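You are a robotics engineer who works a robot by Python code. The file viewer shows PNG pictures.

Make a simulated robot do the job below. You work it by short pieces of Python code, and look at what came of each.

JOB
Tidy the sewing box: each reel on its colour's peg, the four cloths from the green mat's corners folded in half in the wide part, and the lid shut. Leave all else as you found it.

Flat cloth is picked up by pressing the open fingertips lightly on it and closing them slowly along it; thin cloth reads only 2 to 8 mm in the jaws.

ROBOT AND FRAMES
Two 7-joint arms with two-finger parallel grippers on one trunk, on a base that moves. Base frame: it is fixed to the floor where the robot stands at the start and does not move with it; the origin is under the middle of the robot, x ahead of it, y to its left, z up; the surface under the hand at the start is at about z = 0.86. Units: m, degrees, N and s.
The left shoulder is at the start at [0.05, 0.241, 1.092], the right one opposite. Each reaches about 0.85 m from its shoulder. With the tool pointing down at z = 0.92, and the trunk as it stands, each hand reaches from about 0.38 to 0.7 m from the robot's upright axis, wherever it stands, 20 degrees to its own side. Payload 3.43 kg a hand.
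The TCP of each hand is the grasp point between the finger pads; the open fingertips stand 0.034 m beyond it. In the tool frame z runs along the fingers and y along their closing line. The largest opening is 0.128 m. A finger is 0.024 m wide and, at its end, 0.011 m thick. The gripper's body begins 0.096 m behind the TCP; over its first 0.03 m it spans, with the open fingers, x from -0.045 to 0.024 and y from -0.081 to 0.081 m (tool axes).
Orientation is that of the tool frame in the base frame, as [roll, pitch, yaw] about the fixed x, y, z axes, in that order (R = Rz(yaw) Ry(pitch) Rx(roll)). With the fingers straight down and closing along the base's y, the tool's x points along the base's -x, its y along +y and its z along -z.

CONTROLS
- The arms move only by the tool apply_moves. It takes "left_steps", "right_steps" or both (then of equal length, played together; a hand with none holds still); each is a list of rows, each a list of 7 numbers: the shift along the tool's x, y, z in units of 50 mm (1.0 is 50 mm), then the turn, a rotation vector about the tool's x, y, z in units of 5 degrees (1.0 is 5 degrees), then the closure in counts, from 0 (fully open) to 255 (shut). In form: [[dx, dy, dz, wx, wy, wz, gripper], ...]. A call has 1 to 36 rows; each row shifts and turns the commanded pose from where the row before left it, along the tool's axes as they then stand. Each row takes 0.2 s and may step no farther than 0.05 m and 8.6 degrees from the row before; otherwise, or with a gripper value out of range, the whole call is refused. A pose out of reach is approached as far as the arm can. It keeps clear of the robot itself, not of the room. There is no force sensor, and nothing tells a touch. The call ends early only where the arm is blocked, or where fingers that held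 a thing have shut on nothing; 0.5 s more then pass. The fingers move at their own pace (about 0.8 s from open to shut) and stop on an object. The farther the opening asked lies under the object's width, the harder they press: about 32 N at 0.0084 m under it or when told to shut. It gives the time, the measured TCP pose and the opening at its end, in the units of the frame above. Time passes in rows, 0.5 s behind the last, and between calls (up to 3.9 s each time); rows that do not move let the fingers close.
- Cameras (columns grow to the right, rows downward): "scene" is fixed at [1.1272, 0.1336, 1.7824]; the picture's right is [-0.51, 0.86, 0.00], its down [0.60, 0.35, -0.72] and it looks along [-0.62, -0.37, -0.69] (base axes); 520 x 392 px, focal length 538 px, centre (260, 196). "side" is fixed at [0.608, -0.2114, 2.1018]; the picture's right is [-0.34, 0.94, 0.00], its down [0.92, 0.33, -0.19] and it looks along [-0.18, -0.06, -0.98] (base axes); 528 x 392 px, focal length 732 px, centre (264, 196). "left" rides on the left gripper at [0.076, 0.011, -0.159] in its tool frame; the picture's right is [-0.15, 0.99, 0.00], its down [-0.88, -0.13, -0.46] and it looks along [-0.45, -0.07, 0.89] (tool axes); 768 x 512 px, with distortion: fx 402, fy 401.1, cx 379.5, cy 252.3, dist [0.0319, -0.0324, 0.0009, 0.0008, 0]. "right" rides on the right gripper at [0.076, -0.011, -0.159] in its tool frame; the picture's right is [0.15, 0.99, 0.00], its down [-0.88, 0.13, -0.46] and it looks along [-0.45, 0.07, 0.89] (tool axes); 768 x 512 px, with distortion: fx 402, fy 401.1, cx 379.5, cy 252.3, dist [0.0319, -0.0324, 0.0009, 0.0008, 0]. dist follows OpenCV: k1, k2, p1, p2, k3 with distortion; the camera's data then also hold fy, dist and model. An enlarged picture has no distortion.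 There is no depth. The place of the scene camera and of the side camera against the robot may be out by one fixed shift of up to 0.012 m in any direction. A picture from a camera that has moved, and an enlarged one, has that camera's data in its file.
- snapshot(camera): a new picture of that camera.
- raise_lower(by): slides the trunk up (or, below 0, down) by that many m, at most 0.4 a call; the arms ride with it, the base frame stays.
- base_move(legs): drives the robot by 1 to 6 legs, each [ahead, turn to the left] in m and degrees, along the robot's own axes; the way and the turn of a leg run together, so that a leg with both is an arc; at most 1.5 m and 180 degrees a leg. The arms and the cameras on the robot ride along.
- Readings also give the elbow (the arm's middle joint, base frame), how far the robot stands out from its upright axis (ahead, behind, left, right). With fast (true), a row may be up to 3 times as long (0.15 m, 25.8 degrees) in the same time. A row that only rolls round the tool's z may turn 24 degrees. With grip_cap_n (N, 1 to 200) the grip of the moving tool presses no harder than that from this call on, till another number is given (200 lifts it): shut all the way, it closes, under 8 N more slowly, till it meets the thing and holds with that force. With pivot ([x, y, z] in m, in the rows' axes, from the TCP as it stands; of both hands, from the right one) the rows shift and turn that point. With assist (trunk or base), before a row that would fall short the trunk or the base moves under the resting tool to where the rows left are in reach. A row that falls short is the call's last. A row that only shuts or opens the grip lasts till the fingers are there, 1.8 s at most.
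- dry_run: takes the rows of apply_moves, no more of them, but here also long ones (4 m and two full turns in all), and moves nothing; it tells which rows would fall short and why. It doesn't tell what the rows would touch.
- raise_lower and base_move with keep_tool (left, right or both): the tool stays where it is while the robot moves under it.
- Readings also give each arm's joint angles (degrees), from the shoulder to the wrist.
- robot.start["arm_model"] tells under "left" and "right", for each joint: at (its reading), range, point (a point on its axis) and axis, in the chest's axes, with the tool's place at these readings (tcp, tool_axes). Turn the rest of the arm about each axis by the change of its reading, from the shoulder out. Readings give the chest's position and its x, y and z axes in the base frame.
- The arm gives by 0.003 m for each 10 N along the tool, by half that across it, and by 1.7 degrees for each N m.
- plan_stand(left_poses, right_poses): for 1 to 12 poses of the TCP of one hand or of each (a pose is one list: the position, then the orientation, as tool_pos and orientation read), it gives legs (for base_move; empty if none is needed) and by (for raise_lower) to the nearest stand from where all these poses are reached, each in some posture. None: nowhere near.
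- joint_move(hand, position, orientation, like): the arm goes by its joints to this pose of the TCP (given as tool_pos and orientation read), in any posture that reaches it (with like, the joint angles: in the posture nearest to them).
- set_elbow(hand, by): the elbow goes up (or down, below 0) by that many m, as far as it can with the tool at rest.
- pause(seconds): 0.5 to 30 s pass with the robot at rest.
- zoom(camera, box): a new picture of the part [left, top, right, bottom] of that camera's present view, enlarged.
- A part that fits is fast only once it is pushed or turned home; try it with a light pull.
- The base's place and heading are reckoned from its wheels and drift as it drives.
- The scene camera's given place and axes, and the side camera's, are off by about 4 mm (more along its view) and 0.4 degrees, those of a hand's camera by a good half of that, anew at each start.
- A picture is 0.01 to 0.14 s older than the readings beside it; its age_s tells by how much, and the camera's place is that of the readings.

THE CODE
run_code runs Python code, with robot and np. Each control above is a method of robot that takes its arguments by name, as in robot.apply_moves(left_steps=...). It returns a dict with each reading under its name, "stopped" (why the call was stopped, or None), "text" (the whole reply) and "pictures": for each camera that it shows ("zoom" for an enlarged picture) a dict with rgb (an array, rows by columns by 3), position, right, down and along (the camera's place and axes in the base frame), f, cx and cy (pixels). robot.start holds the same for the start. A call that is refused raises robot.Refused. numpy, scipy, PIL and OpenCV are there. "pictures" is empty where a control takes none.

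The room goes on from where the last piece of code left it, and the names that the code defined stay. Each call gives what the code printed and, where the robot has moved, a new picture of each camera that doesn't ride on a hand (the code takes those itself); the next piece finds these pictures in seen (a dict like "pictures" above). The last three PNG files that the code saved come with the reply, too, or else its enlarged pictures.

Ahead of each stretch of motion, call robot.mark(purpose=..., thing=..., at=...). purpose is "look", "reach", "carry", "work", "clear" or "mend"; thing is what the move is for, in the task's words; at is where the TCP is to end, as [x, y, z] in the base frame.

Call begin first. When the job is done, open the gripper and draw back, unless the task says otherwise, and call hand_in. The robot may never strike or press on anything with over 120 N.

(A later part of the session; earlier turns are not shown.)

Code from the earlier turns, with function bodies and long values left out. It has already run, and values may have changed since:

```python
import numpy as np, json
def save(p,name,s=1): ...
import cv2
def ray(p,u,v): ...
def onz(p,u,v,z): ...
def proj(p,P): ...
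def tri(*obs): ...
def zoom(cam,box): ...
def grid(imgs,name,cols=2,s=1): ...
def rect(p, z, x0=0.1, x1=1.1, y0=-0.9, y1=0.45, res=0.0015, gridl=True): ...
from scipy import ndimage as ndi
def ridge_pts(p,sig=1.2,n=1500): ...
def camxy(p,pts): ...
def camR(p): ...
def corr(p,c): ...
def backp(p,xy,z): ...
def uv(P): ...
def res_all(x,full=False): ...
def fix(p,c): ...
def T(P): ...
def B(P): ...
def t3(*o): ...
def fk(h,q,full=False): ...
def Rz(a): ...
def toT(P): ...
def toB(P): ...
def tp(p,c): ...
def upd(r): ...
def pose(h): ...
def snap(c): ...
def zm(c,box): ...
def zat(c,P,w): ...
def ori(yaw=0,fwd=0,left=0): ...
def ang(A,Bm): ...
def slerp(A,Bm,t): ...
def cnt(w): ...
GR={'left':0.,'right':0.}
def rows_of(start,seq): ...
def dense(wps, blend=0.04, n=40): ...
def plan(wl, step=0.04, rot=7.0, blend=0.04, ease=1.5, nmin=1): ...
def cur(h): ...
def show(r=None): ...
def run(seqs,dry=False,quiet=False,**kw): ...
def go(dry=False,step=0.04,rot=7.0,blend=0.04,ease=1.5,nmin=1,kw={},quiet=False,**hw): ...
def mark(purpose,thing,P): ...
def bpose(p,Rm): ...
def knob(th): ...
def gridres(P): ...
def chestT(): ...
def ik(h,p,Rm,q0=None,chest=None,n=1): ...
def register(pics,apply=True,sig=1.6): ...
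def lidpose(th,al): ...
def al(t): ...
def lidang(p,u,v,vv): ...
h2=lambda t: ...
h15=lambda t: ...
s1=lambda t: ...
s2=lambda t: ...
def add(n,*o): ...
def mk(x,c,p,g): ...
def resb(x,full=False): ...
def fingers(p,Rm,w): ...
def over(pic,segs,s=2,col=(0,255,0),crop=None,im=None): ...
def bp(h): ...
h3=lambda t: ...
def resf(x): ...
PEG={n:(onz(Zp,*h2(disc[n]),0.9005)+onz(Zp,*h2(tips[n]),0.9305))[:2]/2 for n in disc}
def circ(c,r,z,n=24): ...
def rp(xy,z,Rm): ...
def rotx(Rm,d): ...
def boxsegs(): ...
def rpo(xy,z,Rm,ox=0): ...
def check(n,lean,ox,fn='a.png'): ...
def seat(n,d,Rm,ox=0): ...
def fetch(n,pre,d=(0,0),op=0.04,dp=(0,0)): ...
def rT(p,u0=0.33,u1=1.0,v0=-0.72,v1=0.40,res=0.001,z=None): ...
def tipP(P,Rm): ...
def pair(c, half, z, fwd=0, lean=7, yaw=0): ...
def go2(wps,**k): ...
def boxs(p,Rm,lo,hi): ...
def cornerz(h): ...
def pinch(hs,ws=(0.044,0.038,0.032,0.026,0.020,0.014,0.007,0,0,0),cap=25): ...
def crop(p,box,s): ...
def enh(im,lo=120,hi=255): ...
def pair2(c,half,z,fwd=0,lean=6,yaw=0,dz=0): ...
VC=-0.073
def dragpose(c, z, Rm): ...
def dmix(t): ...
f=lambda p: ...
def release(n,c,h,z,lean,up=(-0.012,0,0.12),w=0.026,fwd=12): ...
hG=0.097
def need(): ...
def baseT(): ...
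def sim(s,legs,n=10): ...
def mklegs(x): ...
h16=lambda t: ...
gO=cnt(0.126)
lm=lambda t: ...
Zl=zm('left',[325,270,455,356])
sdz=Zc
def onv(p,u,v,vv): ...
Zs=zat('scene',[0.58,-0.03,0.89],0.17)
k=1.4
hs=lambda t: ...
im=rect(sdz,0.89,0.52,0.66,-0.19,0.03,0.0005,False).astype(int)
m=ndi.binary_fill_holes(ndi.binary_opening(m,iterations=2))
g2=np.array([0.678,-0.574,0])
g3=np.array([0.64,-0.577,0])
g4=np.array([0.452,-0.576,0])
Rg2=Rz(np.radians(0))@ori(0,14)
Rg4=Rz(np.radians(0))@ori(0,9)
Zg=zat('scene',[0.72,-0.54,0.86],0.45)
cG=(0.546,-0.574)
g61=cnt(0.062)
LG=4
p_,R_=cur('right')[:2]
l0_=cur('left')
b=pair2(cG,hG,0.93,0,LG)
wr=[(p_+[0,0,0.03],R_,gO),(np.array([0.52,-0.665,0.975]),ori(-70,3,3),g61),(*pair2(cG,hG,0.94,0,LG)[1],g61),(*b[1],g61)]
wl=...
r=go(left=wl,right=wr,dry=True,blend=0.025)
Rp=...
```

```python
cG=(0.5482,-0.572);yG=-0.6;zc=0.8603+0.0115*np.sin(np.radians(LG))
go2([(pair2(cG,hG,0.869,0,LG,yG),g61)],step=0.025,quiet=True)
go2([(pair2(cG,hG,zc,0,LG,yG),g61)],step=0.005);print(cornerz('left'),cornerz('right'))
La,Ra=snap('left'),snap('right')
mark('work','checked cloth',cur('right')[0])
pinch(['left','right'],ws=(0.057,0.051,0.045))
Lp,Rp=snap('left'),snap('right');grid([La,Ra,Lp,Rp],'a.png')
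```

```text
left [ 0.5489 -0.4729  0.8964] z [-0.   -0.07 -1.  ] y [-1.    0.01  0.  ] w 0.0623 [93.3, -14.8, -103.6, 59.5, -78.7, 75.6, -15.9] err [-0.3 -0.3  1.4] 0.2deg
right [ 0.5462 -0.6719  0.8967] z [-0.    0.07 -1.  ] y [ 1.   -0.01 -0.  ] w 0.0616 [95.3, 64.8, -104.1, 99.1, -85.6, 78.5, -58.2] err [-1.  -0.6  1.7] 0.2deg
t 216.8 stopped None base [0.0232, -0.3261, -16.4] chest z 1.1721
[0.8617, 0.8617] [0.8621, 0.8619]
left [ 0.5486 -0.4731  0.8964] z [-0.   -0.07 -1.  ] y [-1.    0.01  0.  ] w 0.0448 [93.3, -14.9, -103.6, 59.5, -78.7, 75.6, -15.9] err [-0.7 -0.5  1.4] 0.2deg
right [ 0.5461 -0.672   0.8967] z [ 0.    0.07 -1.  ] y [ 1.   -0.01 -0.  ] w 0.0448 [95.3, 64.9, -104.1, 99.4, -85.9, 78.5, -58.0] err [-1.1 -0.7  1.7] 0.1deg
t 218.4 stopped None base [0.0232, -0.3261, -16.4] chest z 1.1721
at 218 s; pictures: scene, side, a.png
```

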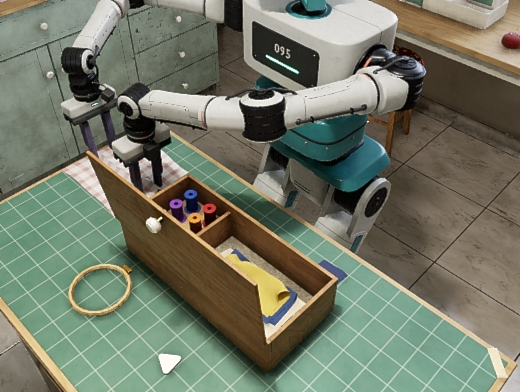

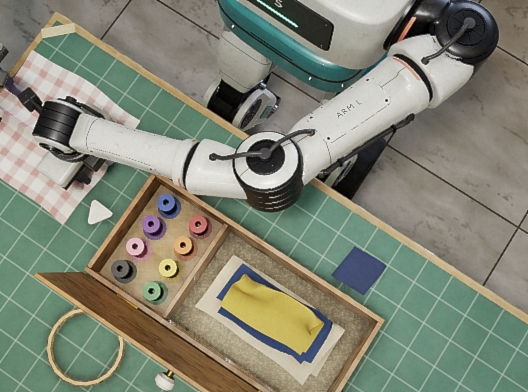

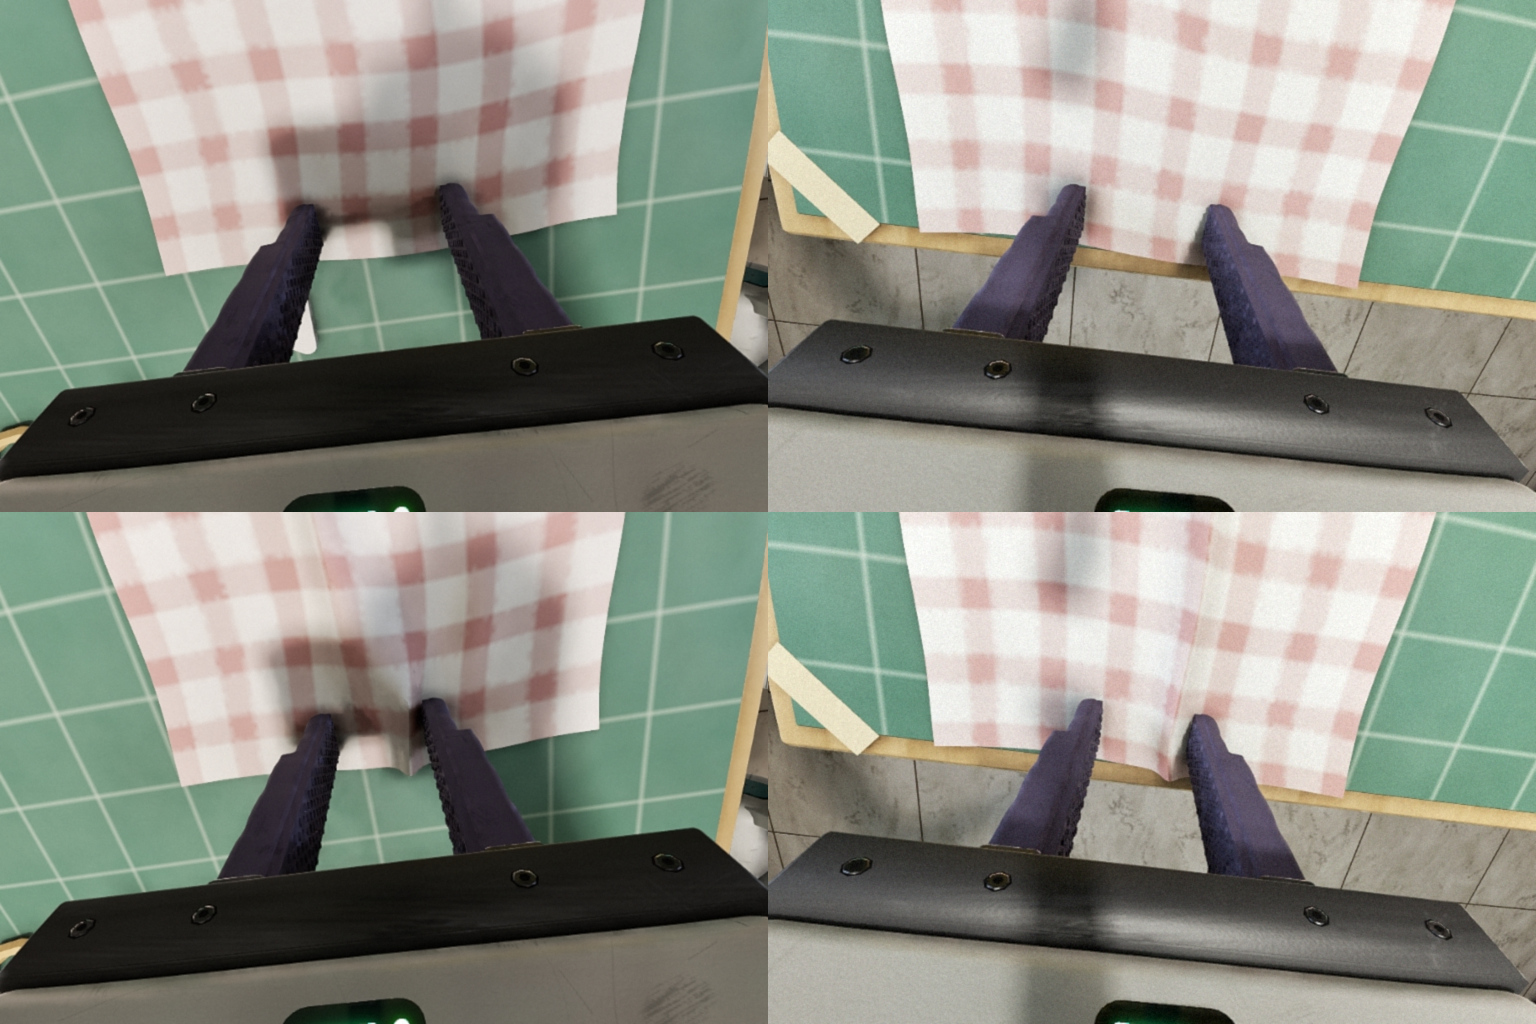

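```python
Zl=zm('left',[290,150,470,290]);Zr2=zm('right',[290,150,470,290])
grid([Zl,Zr2],'a.png')
grid([rT(p,0.47,0.63,-0.71,-0.43,0.0004) for p in(La,Ra,Lp,Rp)],'b.png')
```

```text
at 218 s; pictures: a.png, b.png
```

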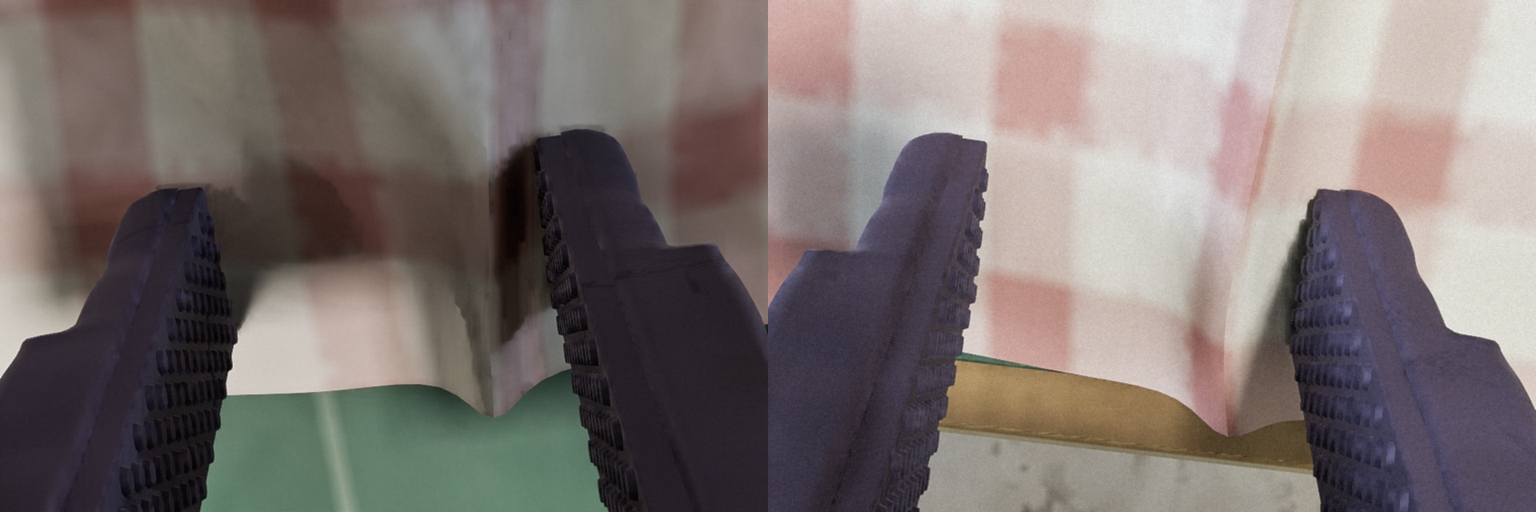

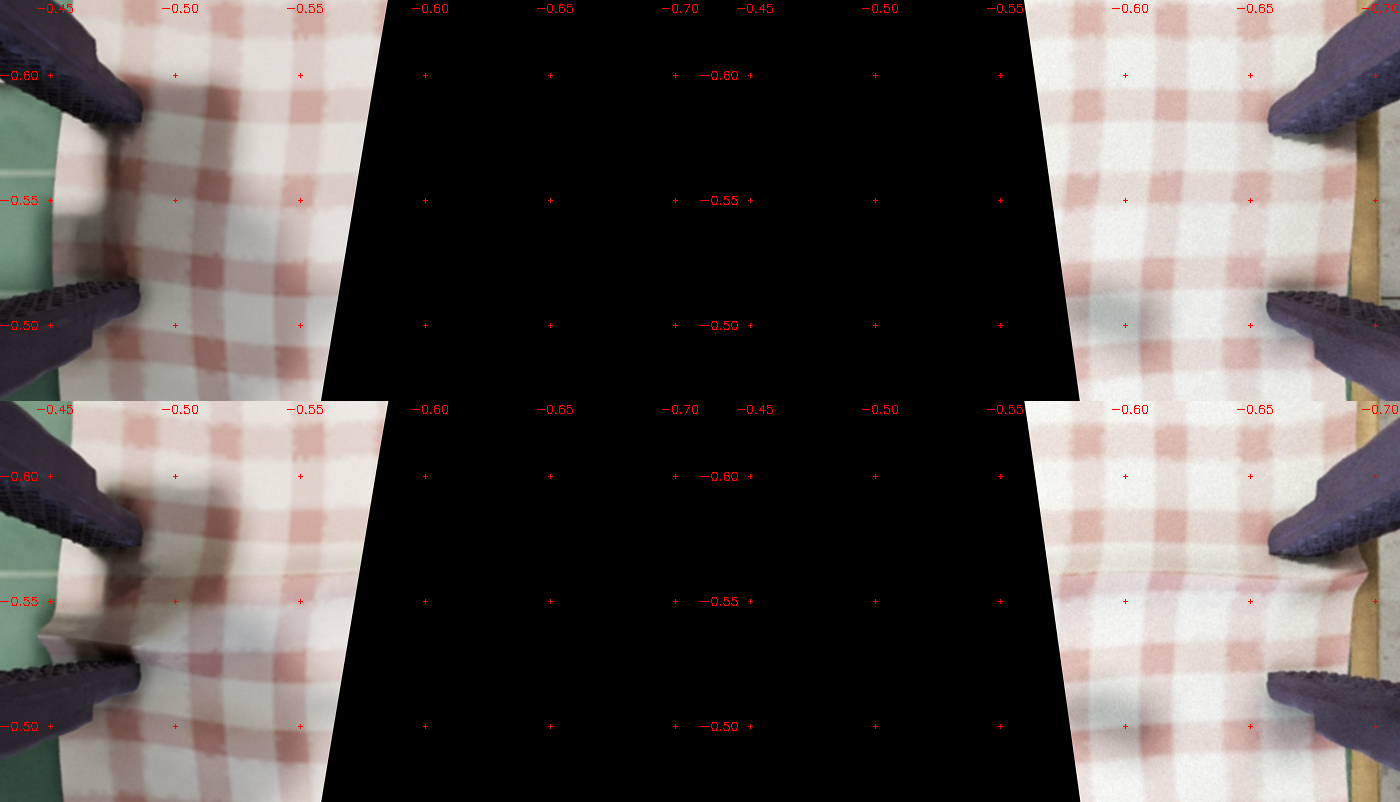

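```python
mark('mend','checked cloth',cur('right')[0])
pinch(['left','right'],ws=(0.054,0.0625))
(pl,Rl),(pr,Rr)=pair2(cG,hG,zc,0,LG,yG);g46=cnt(0.046);g0=GR['left']
zs=[(0.004,g0),(0.008,g0),(0.010,g46),(0.010,g46),(0.006,g46),(0.002,g46),(0.0,g46)]
run({'left':[(pl+[0,0,z],Rl,g) for z,g in zs],'right':[(pr+[0,0,z],Rr,g) for z,g in zs]})
print(cornerz('left'),cornerz('right'))
La,Ra=snap('left'),snap('right');grid([La,Ra],'a.png')
print('L far/near',onz(La,165,275,0.862).round(3),onz(La,616,214,0.862).round(3))
grid([rT(p,0.41,0.69,-0.71,-0.43,0.0004) for p in(La,Ra)],'b.png')
```

```text
left [ 0.5487 -0.4732  0.8964] z [-0.   -0.07 -1.  ] y [-1.    0.01  0.  ] w 0.0626 [93.3, -14.9, -103.6, 59.5, -78.7, 75.6, -15.9] err [-0.6 -0.6  1.4] 0.2deg
right [ 0.5456 -0.6718  0.8967] z [ 0.    0.06 -1.  ] y [ 1.   -0.01  0.  ] w 0.0626 [95.4, 65.0, -104.1, 99.6, -86.1, 78.5, -57.8] err [-1.5 -0.5  1.7] 0.3deg
t 224.2 stopped None base [0.0232, -0.3261, -16.4] chest z 1.1721
left [ 0.5485 -0.473   0.8963] z [-0.   -0.06 -1.  ] y [-1.    0.01 -0.  ] w 0.0462 [93.2, -14.9, -103.6, 59.4, -78.8, 75.7, -15.9] err [-0.7 -0.4  1.3] 0.4deg
right [ 0.5458 -0.6718  0.8967] z [ 0.    0.06 -1.  ] y [ 1.   -0.01  0.  ] w 0.0458 [95.1, 64.9, -103.7, 99.5, -86.2, 78.7, -57.8] err [-1.3 -0.4  1.7] 0.3deg
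t 226.4 stopped None base [0.0232, -0.3261, -16.4] chest z 1.1721
[0.8616, 0.8616] [0.862, 0.862]
L far/near [ 0.67  -0.46   0.862] [ 0.43  -0.456  0.862]
at 226 s; pictures: scene, side, a.png, b.png
```

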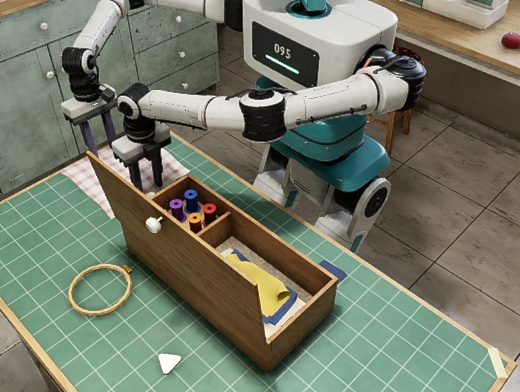

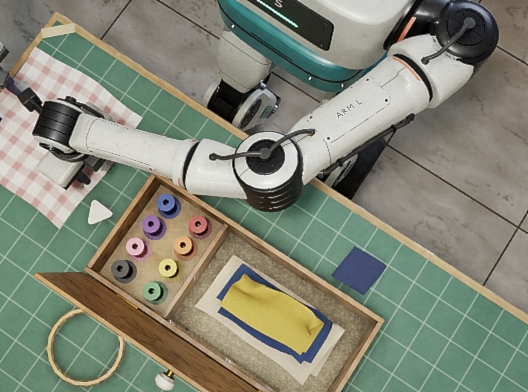

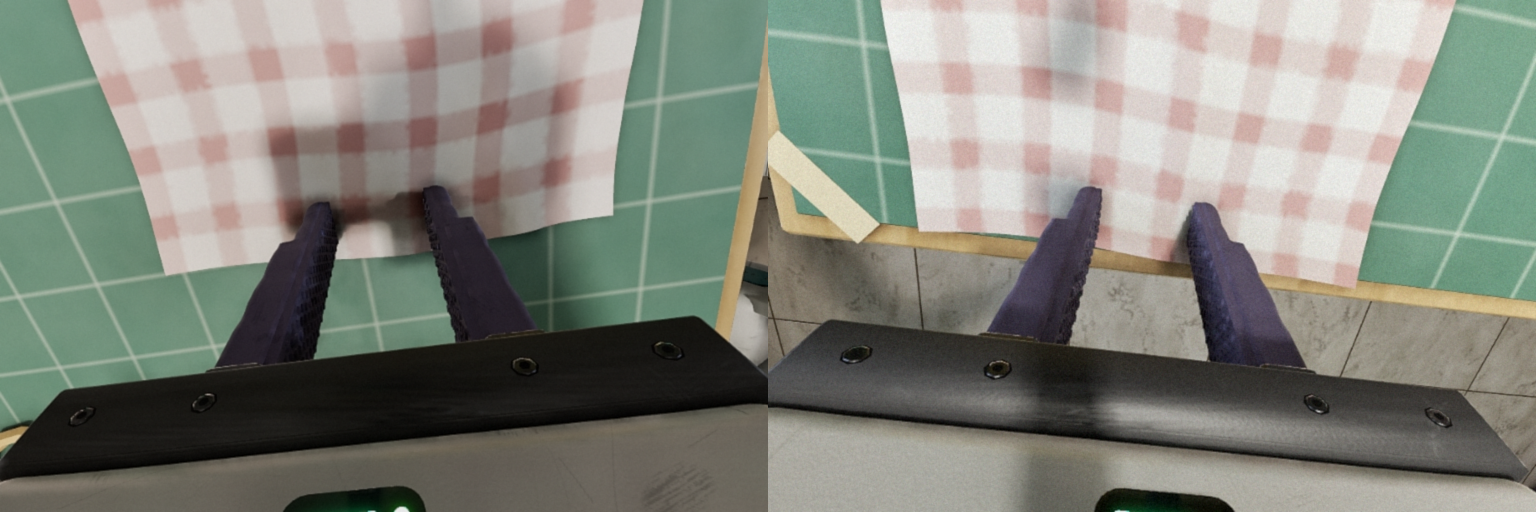

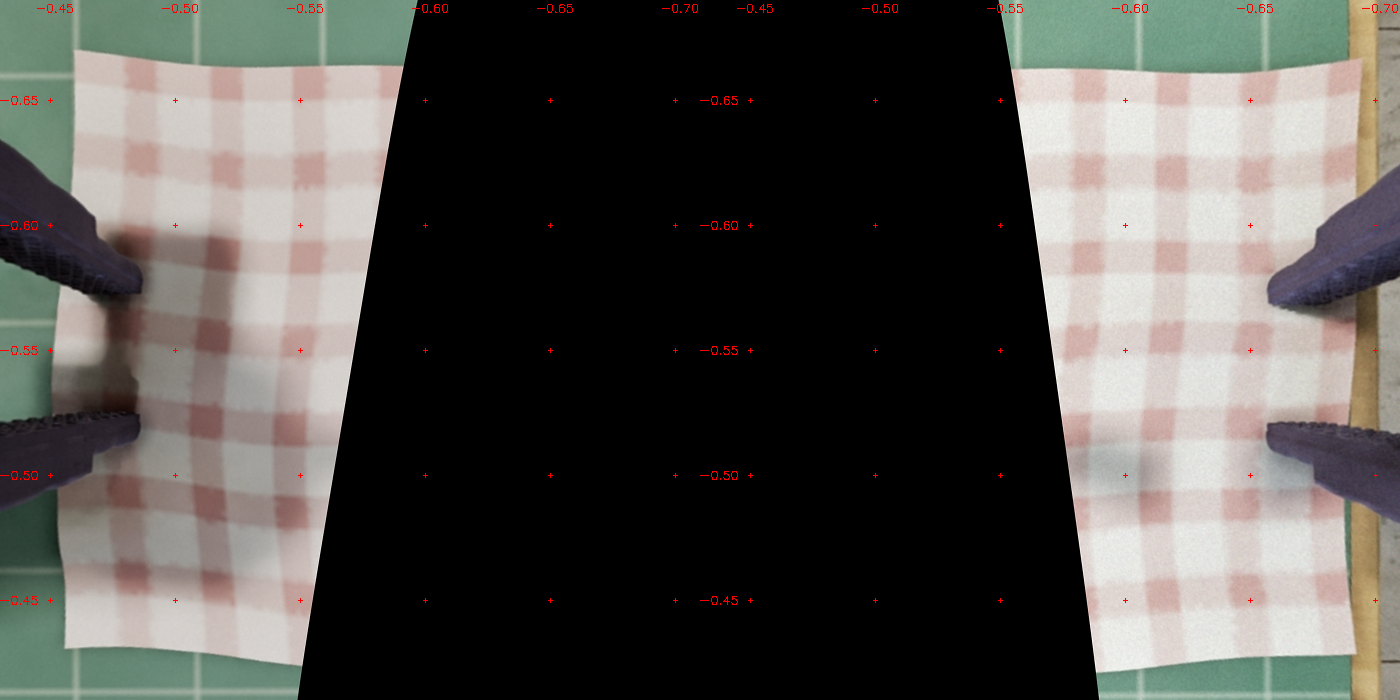

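```python
mark('work','checked cloth',cur('right')[0])
pinch(['left','right'],ws=(0.041,0.036,0.031))
Lp,Rp=snap('left'),snap('right');Zl=zm('left',[290,150,470,290]);Zr2=zm('right',[290,150,470,290])
grid([Lp,Rp,Zl,Zr2],'a.png')
```

```text
left [ 0.5481 -0.473   0.8963] z [ 0.   -0.06 -1.  ] y [-1.    0.01 -0.  ] w 0.0304 [93.3, -14.9, -103.6, 59.6, -78.8, 75.7, -15.8] err [-1.1 -0.4  1.3] 0.4deg
right [ 0.546  -0.6721  0.8968] z [-0.    0.07 -1.  ] y [ 1.   -0.01 -0.  ] w 0.0308 [95.0, 64.9, -103.7, 99.2, -85.9, 78.7, -58.1] err [-1.2 -0.7  1.8] 0.3deg
t 228.0 stopped None base [0.0232, -0.3261, -16.4] chest z 1.1721
at 228 s; pictures: scene, side, a.png
```

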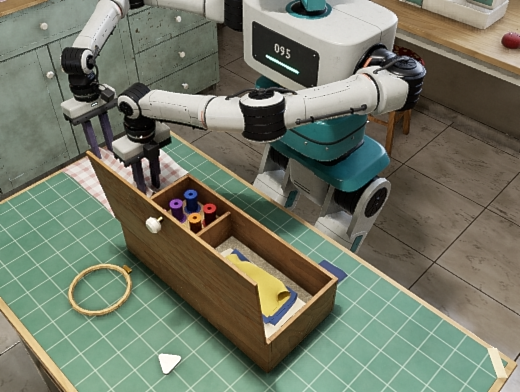

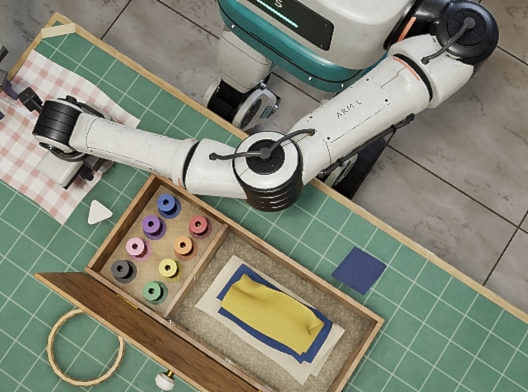

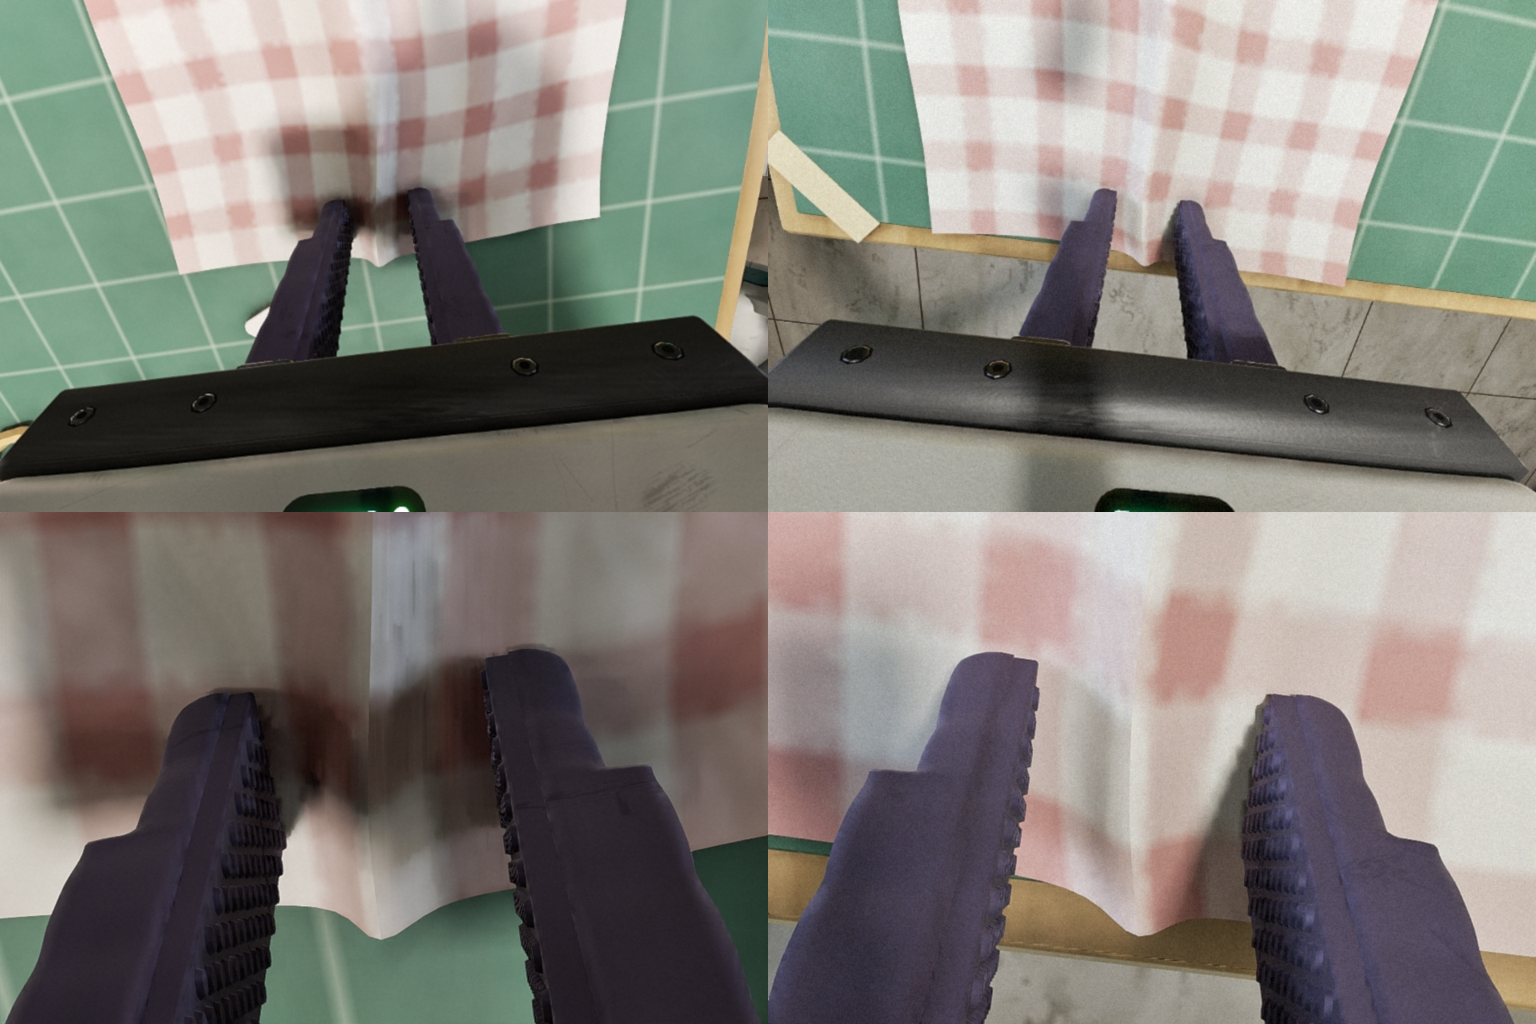

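```python
r=pinch(['left','right'],ws=(0.025,0.019,0.013,0.007,0))
La,Ra=snap('left'),snap('right')
if min(r['left_gripper_width'],r['right_gripper_width'])>0.001:
    mark('work','checked cloth',pair2((0.55,-0.555),hG,1.105,8,LG)[1][0])
    go2([(pair2(cG,hG,1.01,0,LG,yG),),(pair2((0.55,-0.555),hG,1.105,8,LG),)],step=0.025)
Lp,Rp=snap('left'),snap('right');Zc=zat('scene',[0.55,-0.55,1.05],0.36);grid([La,Ra,Lp,Rp],'a.png');save(Zc,'b.png',1.5)
```

```text
left [ 0.5488 -0.473   0.8964] z [-0.   -0.07 -1.  ] y [-1.  0. -0.] w 0.0024 [93.2, -14.6, -103.5, 59.8, -78.8, 75.4, -15.4] err [-0.4 -0.3  1.4] 0.3deg
right [ 0.5456 -0.6722  0.8968] z [-0.    0.07 -1.  ] y [ 1.   -0.01 -0.  ] w 0.0024 [95.0, 65.0, -103.6, 99.3, -85.8, 78.7, -58.2] err [-1.5 -0.8  1.8] 0.2deg
t 230.4 stopped None base [0.0232, -0.3261, -16.4] chest z 1.1721
left [ 0.5444 -0.4559  1.1387] z [ 0.14 -0.06 -0.99] y [-0.99 -0.01 -0.14] w 0.0024 [118.1, -11.5, -88.5, 60.1, -70.6, 94.2, -14.5] err [-0.8 -0.3  0.1] 0.3deg
right [ 0.545  -0.6552  1.1391] z [ 0.14  0.07 -0.99] y [ 0.99 -0.01  0.14] w 0.0024 [120.7, 61.6, -92.9, 96.6, -73.4, 103.4, -54.0] err [-0.3 -0.8  0.5] 0.3deg
t 233.2 stopped None base [0.0232, -0.3261, -16.4] chest z 1.1708
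at 234 s; pictures: scene, side, a.png, b.png
```

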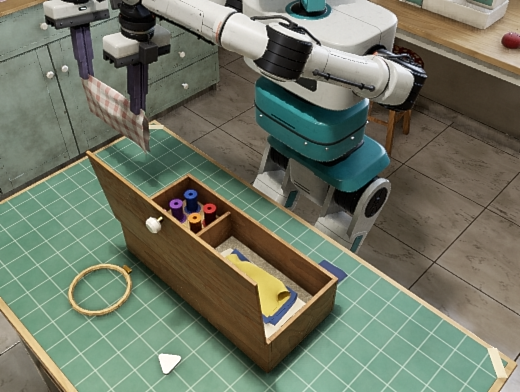

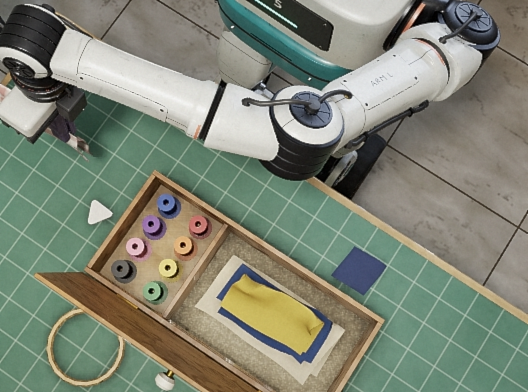

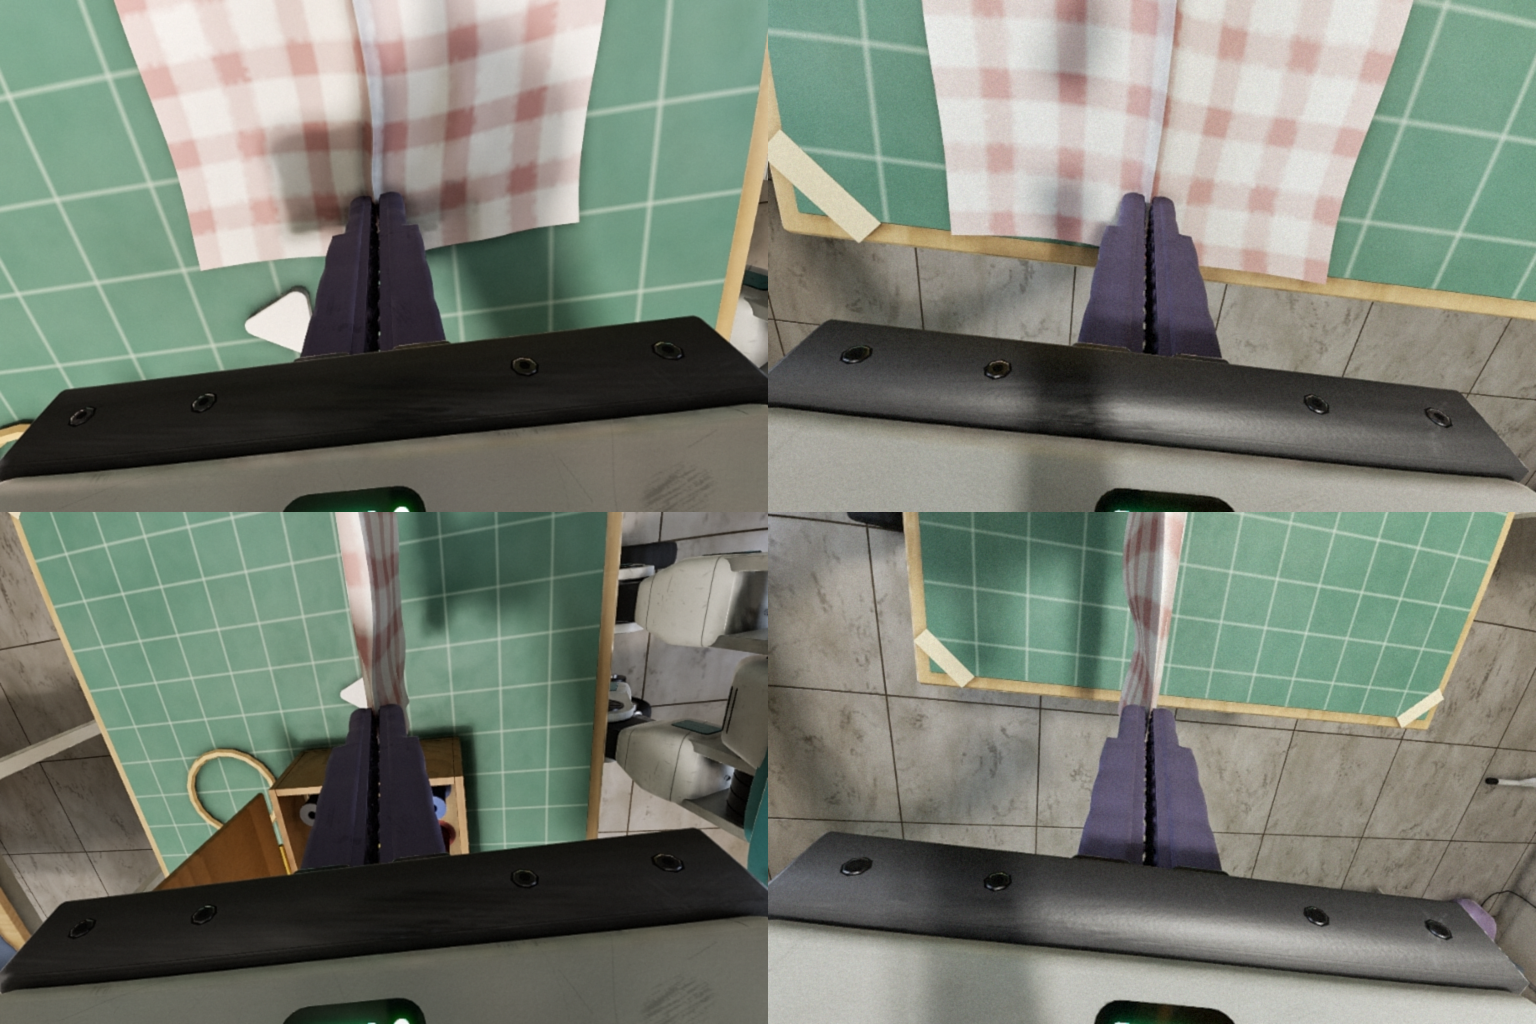

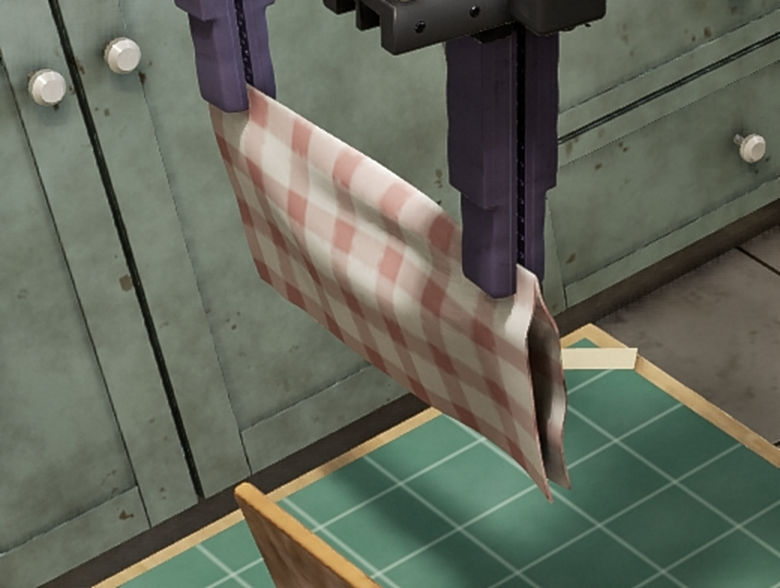

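```python
mark('carry','checked cloth',pair2((0.558,VC),hG,0.912,10,LG)[1][0])
w=[(pair2((0.57,-0.33),hG,1.11,14,LG),),(pair2((0.62,VC-0.005),hG,1.105,19,LG),),(pair2((0.648,VC),hG,1.055,21,LG),),(pair2((0.657,VC),hG,0.997,21,LG),)]
w2=[(pair2((0.645,VC),hG,0.971,20,LG),),(pair2((0.602,VC),hG,0.936,16,LG),),(pair2((0.558,VC),hG,0.913,10,LG),)]
r=go2(w+w2,dry=True,blend=0.015)
if 'short' not in r['text']:
    go2(w,blend=0.015,step=0.028,ease=3)
    Lp,Rp=snap('left'),snap('right');Zc=zat('side',[0.6,-0.07,0.92],0.40);grid([Lp,Rp],'a.png');save(Zc,'b.png',1.5)
```

```text
20 rows; every row is in reach
left [0.6432 0.0263 1.0291] z [ 0.36 -0.06 -0.93] y [-0.93 -0.01 -0.36] w 0.0024 [106.0, 66.7, -96.1, 101.4, -91.8, 78.2, -52.9] err [-1.7  0.   0.4] 0.4deg
right [ 0.6453 -0.1739  1.0287] z [ 0.36  0.07 -0.93] y [ 0.93 -0.02  0.36] w 0.0024 [107.3, -15.0, -100.2, 57.1, -86.2, 75.8, -19.1] err [ 0.5 -1.6  0. ] 0.3deg
t 239.2 stopped None base [0.0232, -0.3261, -16.4] chest z 1.172
at 240 s; pictures: scene, side, a.png, b.png
```

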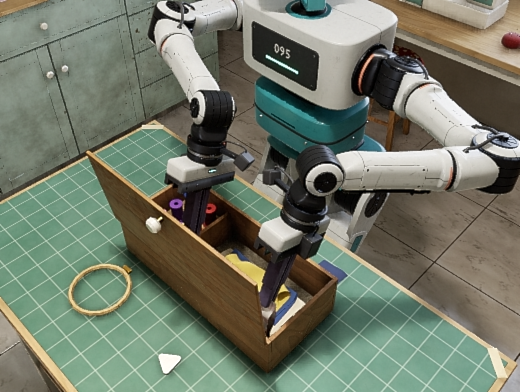

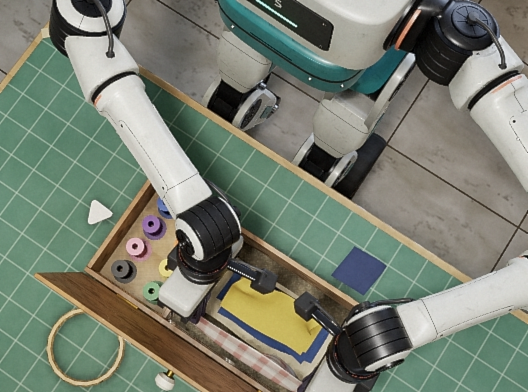

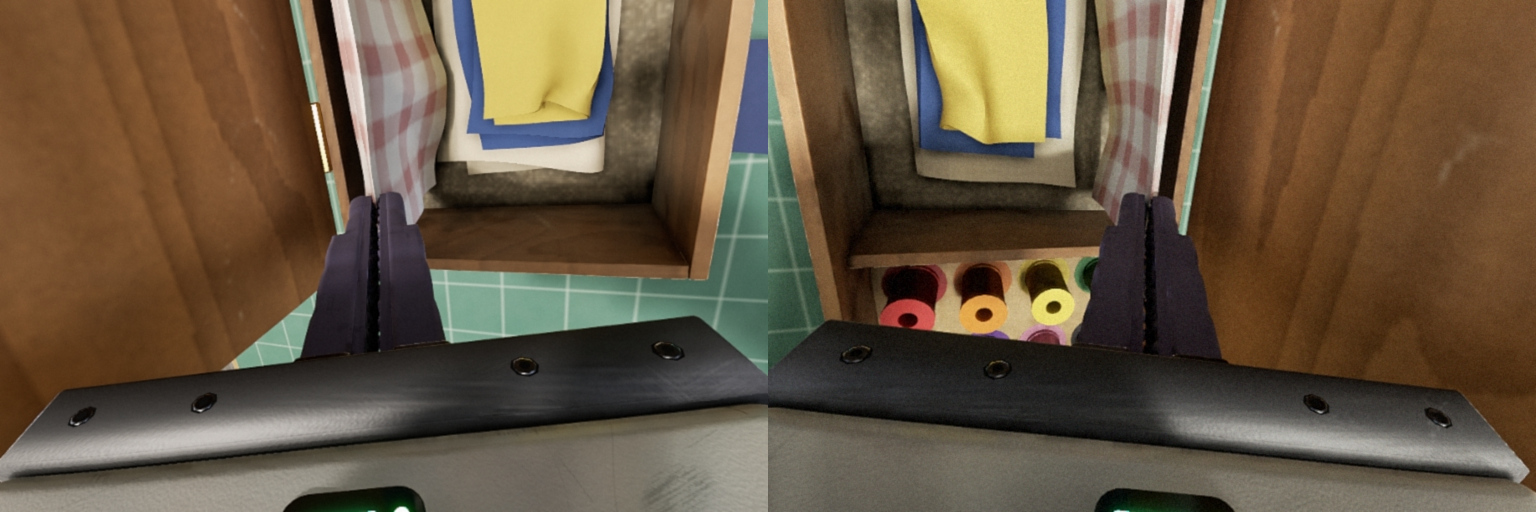

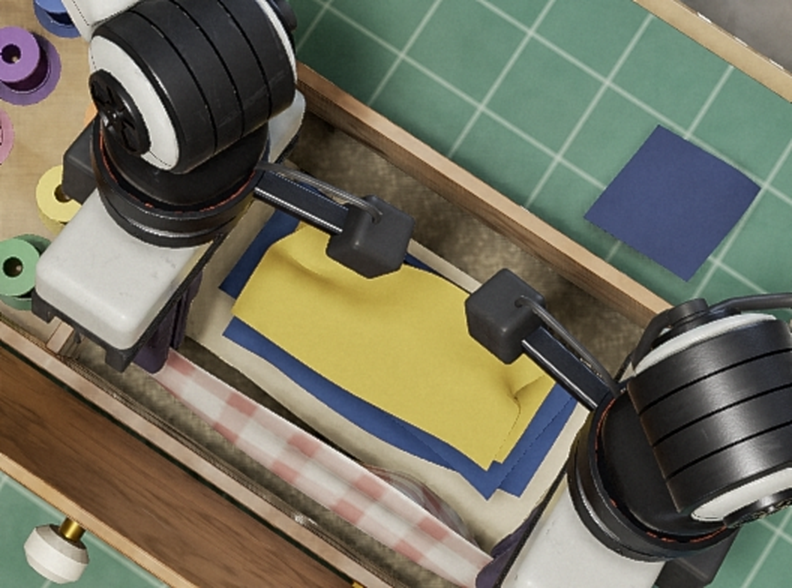

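```python
w2=[(pair2((0.646,VC),hG,0.974,20,LG),),(pair2((0.600,VC),hG,0.938,15,LG),),(pair2((0.551,VC),hG,0.914,6,LG),)]
go2(w2,blend=0.015,step=0.014,ease=1.5)
Lp,Rp=snap('left'),snap('right');Zc=zat('side',[0.6,-0.07,0.92],0.40);grid([Lp,Rp],'a.png');save(Zc,'b.png',1.5)
```

```text
left [0.5471 0.0264 0.9482] z [ 0.1  -0.07 -0.99] y [-0.99 -0.   -0.1 ] w 0.0024 [102.5, 73.4, -102.5, 111.5, -87.6, 81.1, -50.2] err [-0.4  0.   0.5] 0.1deg
right [ 0.548  -0.1739  0.9481] z [ 0.11  0.07 -0.99] y [ 0.99 -0.01  0.11] w 0.0024 [101.2, -12.2, -101.7, 70.5, -80.4, 75.6, -10.4] err [ 0.6 -1.6  0.4] 0.4deg
t 242.9 stopped None base [0.0232, -0.326, -16.4] chest z 1.1716
at 243 s; pictures: scene, side, a.png, b.png
```

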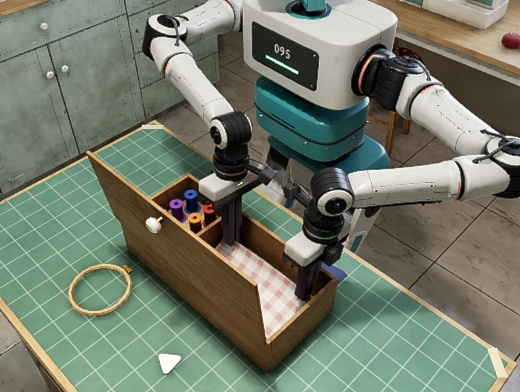

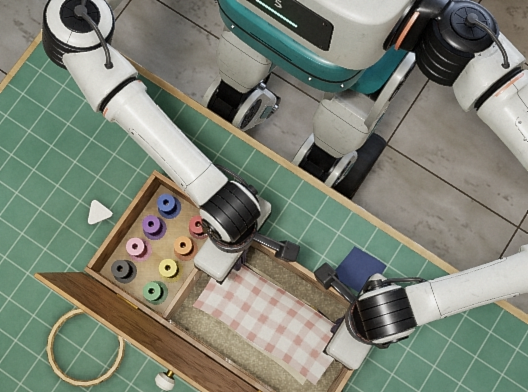

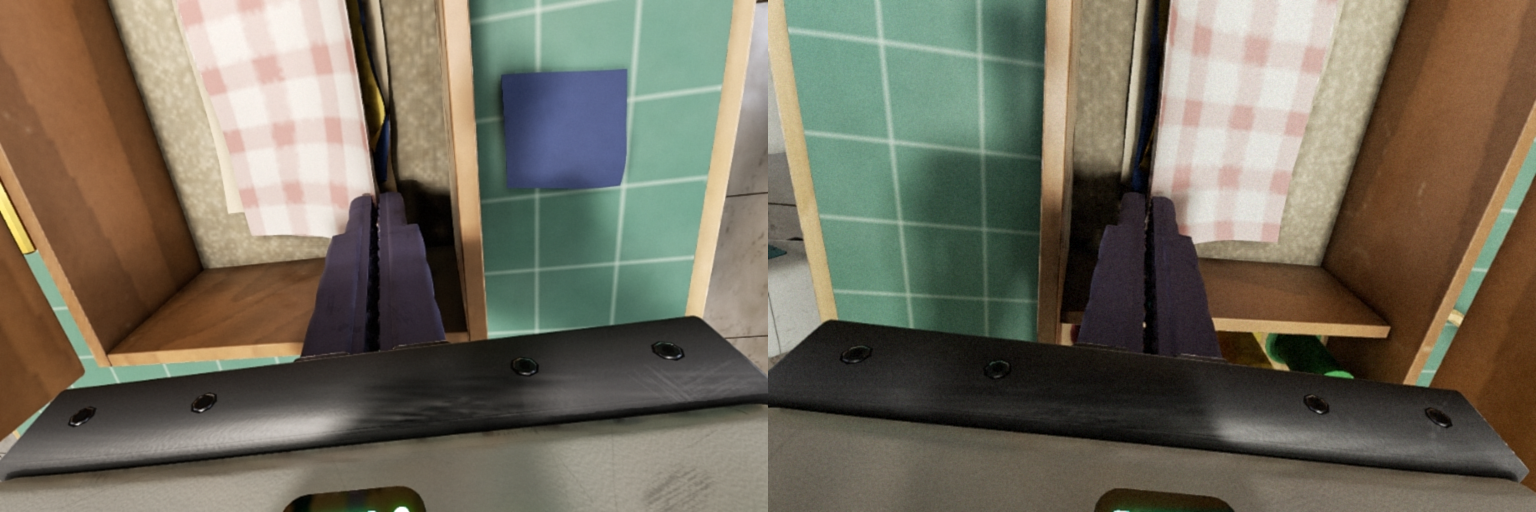

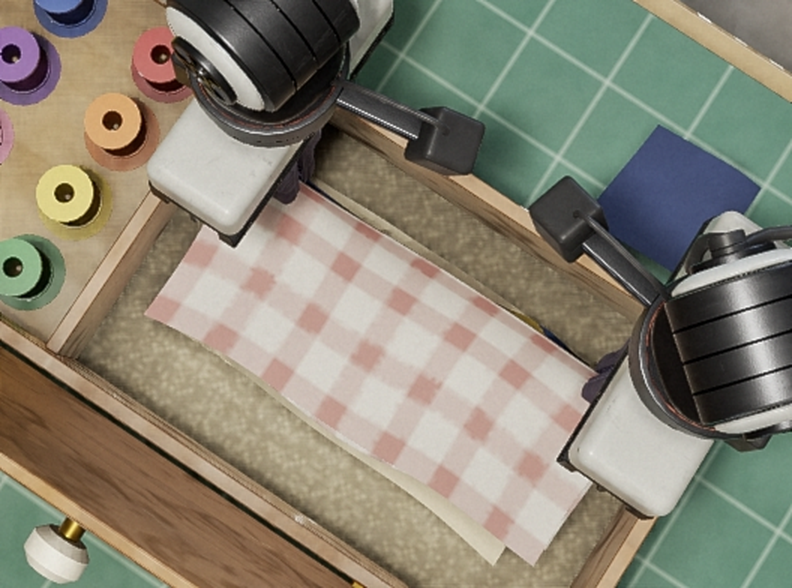

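```python
release('checked cloth',(0.552,VC),hG,0.913,LG,up=(-0.005,0,0.10),w=0.02,fwd=6)
Lp,Rp=snap('left'),snap('right');Zc=zat('side',[0.6,-0.07,0.92],0.34);grid([Lp,Rp],'a.png')
Zs=zat('scene',[0.59,0.0,0.89],0.17)
grid([rT(Zc,0.49,0.71,-0.24,0.09,0.0004,0.885),cv2.resize(Zs['rgb'],None,fx=1.4,fy=1.4)],'b.png')
```

```text
left [0.5423 0.0262 1.048 ] z [ 0.1  -0.07 -0.99] y [-0.99 -0.   -0.1 ] w 0.0203 [110.8, 71.8, -93.9, 108.8, -79.4, 95.7, -50.0] err [-1.2 -0.2  1.3] 0.1deg
right [ 0.5433 -0.1739  1.0472] z [ 0.11  0.07 -0.99] y [ 0.99 -0.01  0.11] w 0.0203 [109.9, -11.8, -93.8, 67.6, -74.2, 85.1, -12.9] err [-0.2 -1.5  0.5] 0.4deg
t 245.3 stopped None base [0.0232, -0.3261, -16.4] chest z 1.1715
at 245 s; pictures: scene, side, a.png, b.png
```

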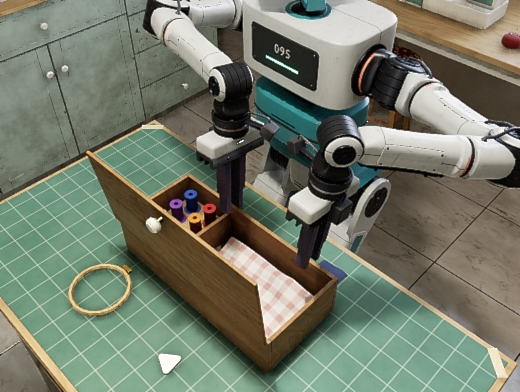

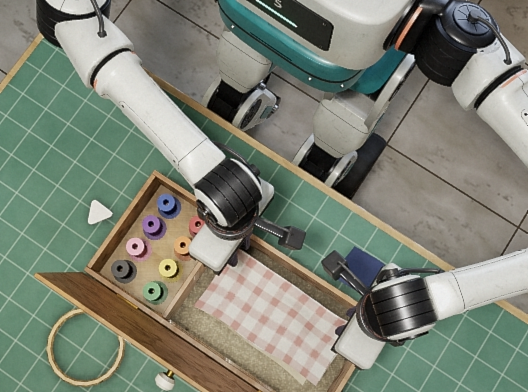

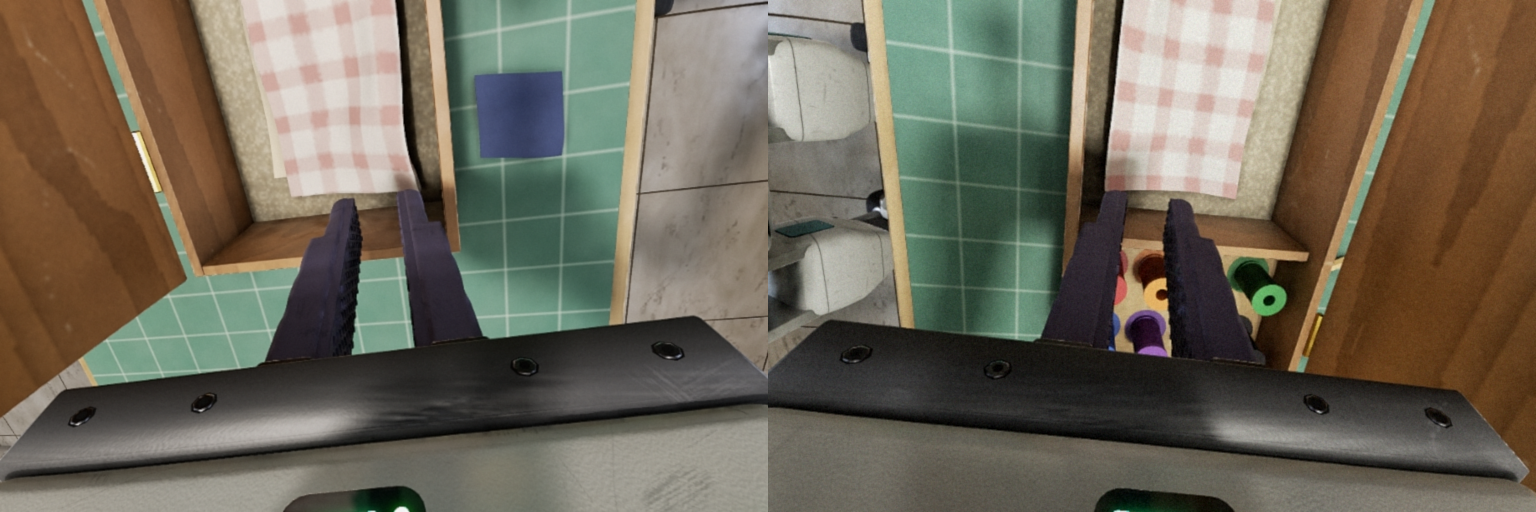

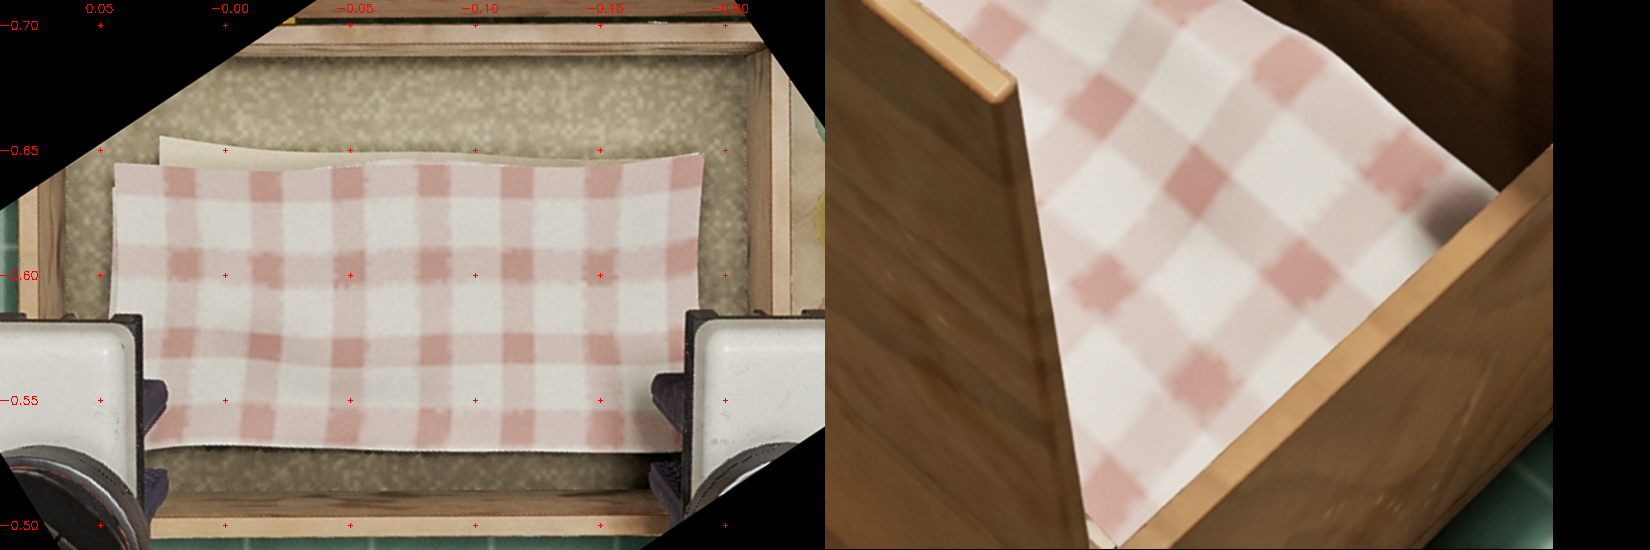

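```python
Zp2=zat('side',[0.60,-0.29,0.93],0.26);Zs3=zat('scene',[0.58,-0.28,0.94],0.2)
sg=[]
for n in PEG: sg+=circ(PEG[n],0.014,0.9465)
grid([over(Zp2,sg,1.6),over(Zs3,sg,1.6)],'a.png')
Ka=zat('scene',[0.745,-0.142,1.135],0.09);Kb=zat('side',[0.745,-0.142,1.135],0.10)
grid([Ka,Kb],'b.png',s=1.5)
save(Zp2,'c.png')
```

```text
at 245 s; pictures: a.png, b.png, c.png
```

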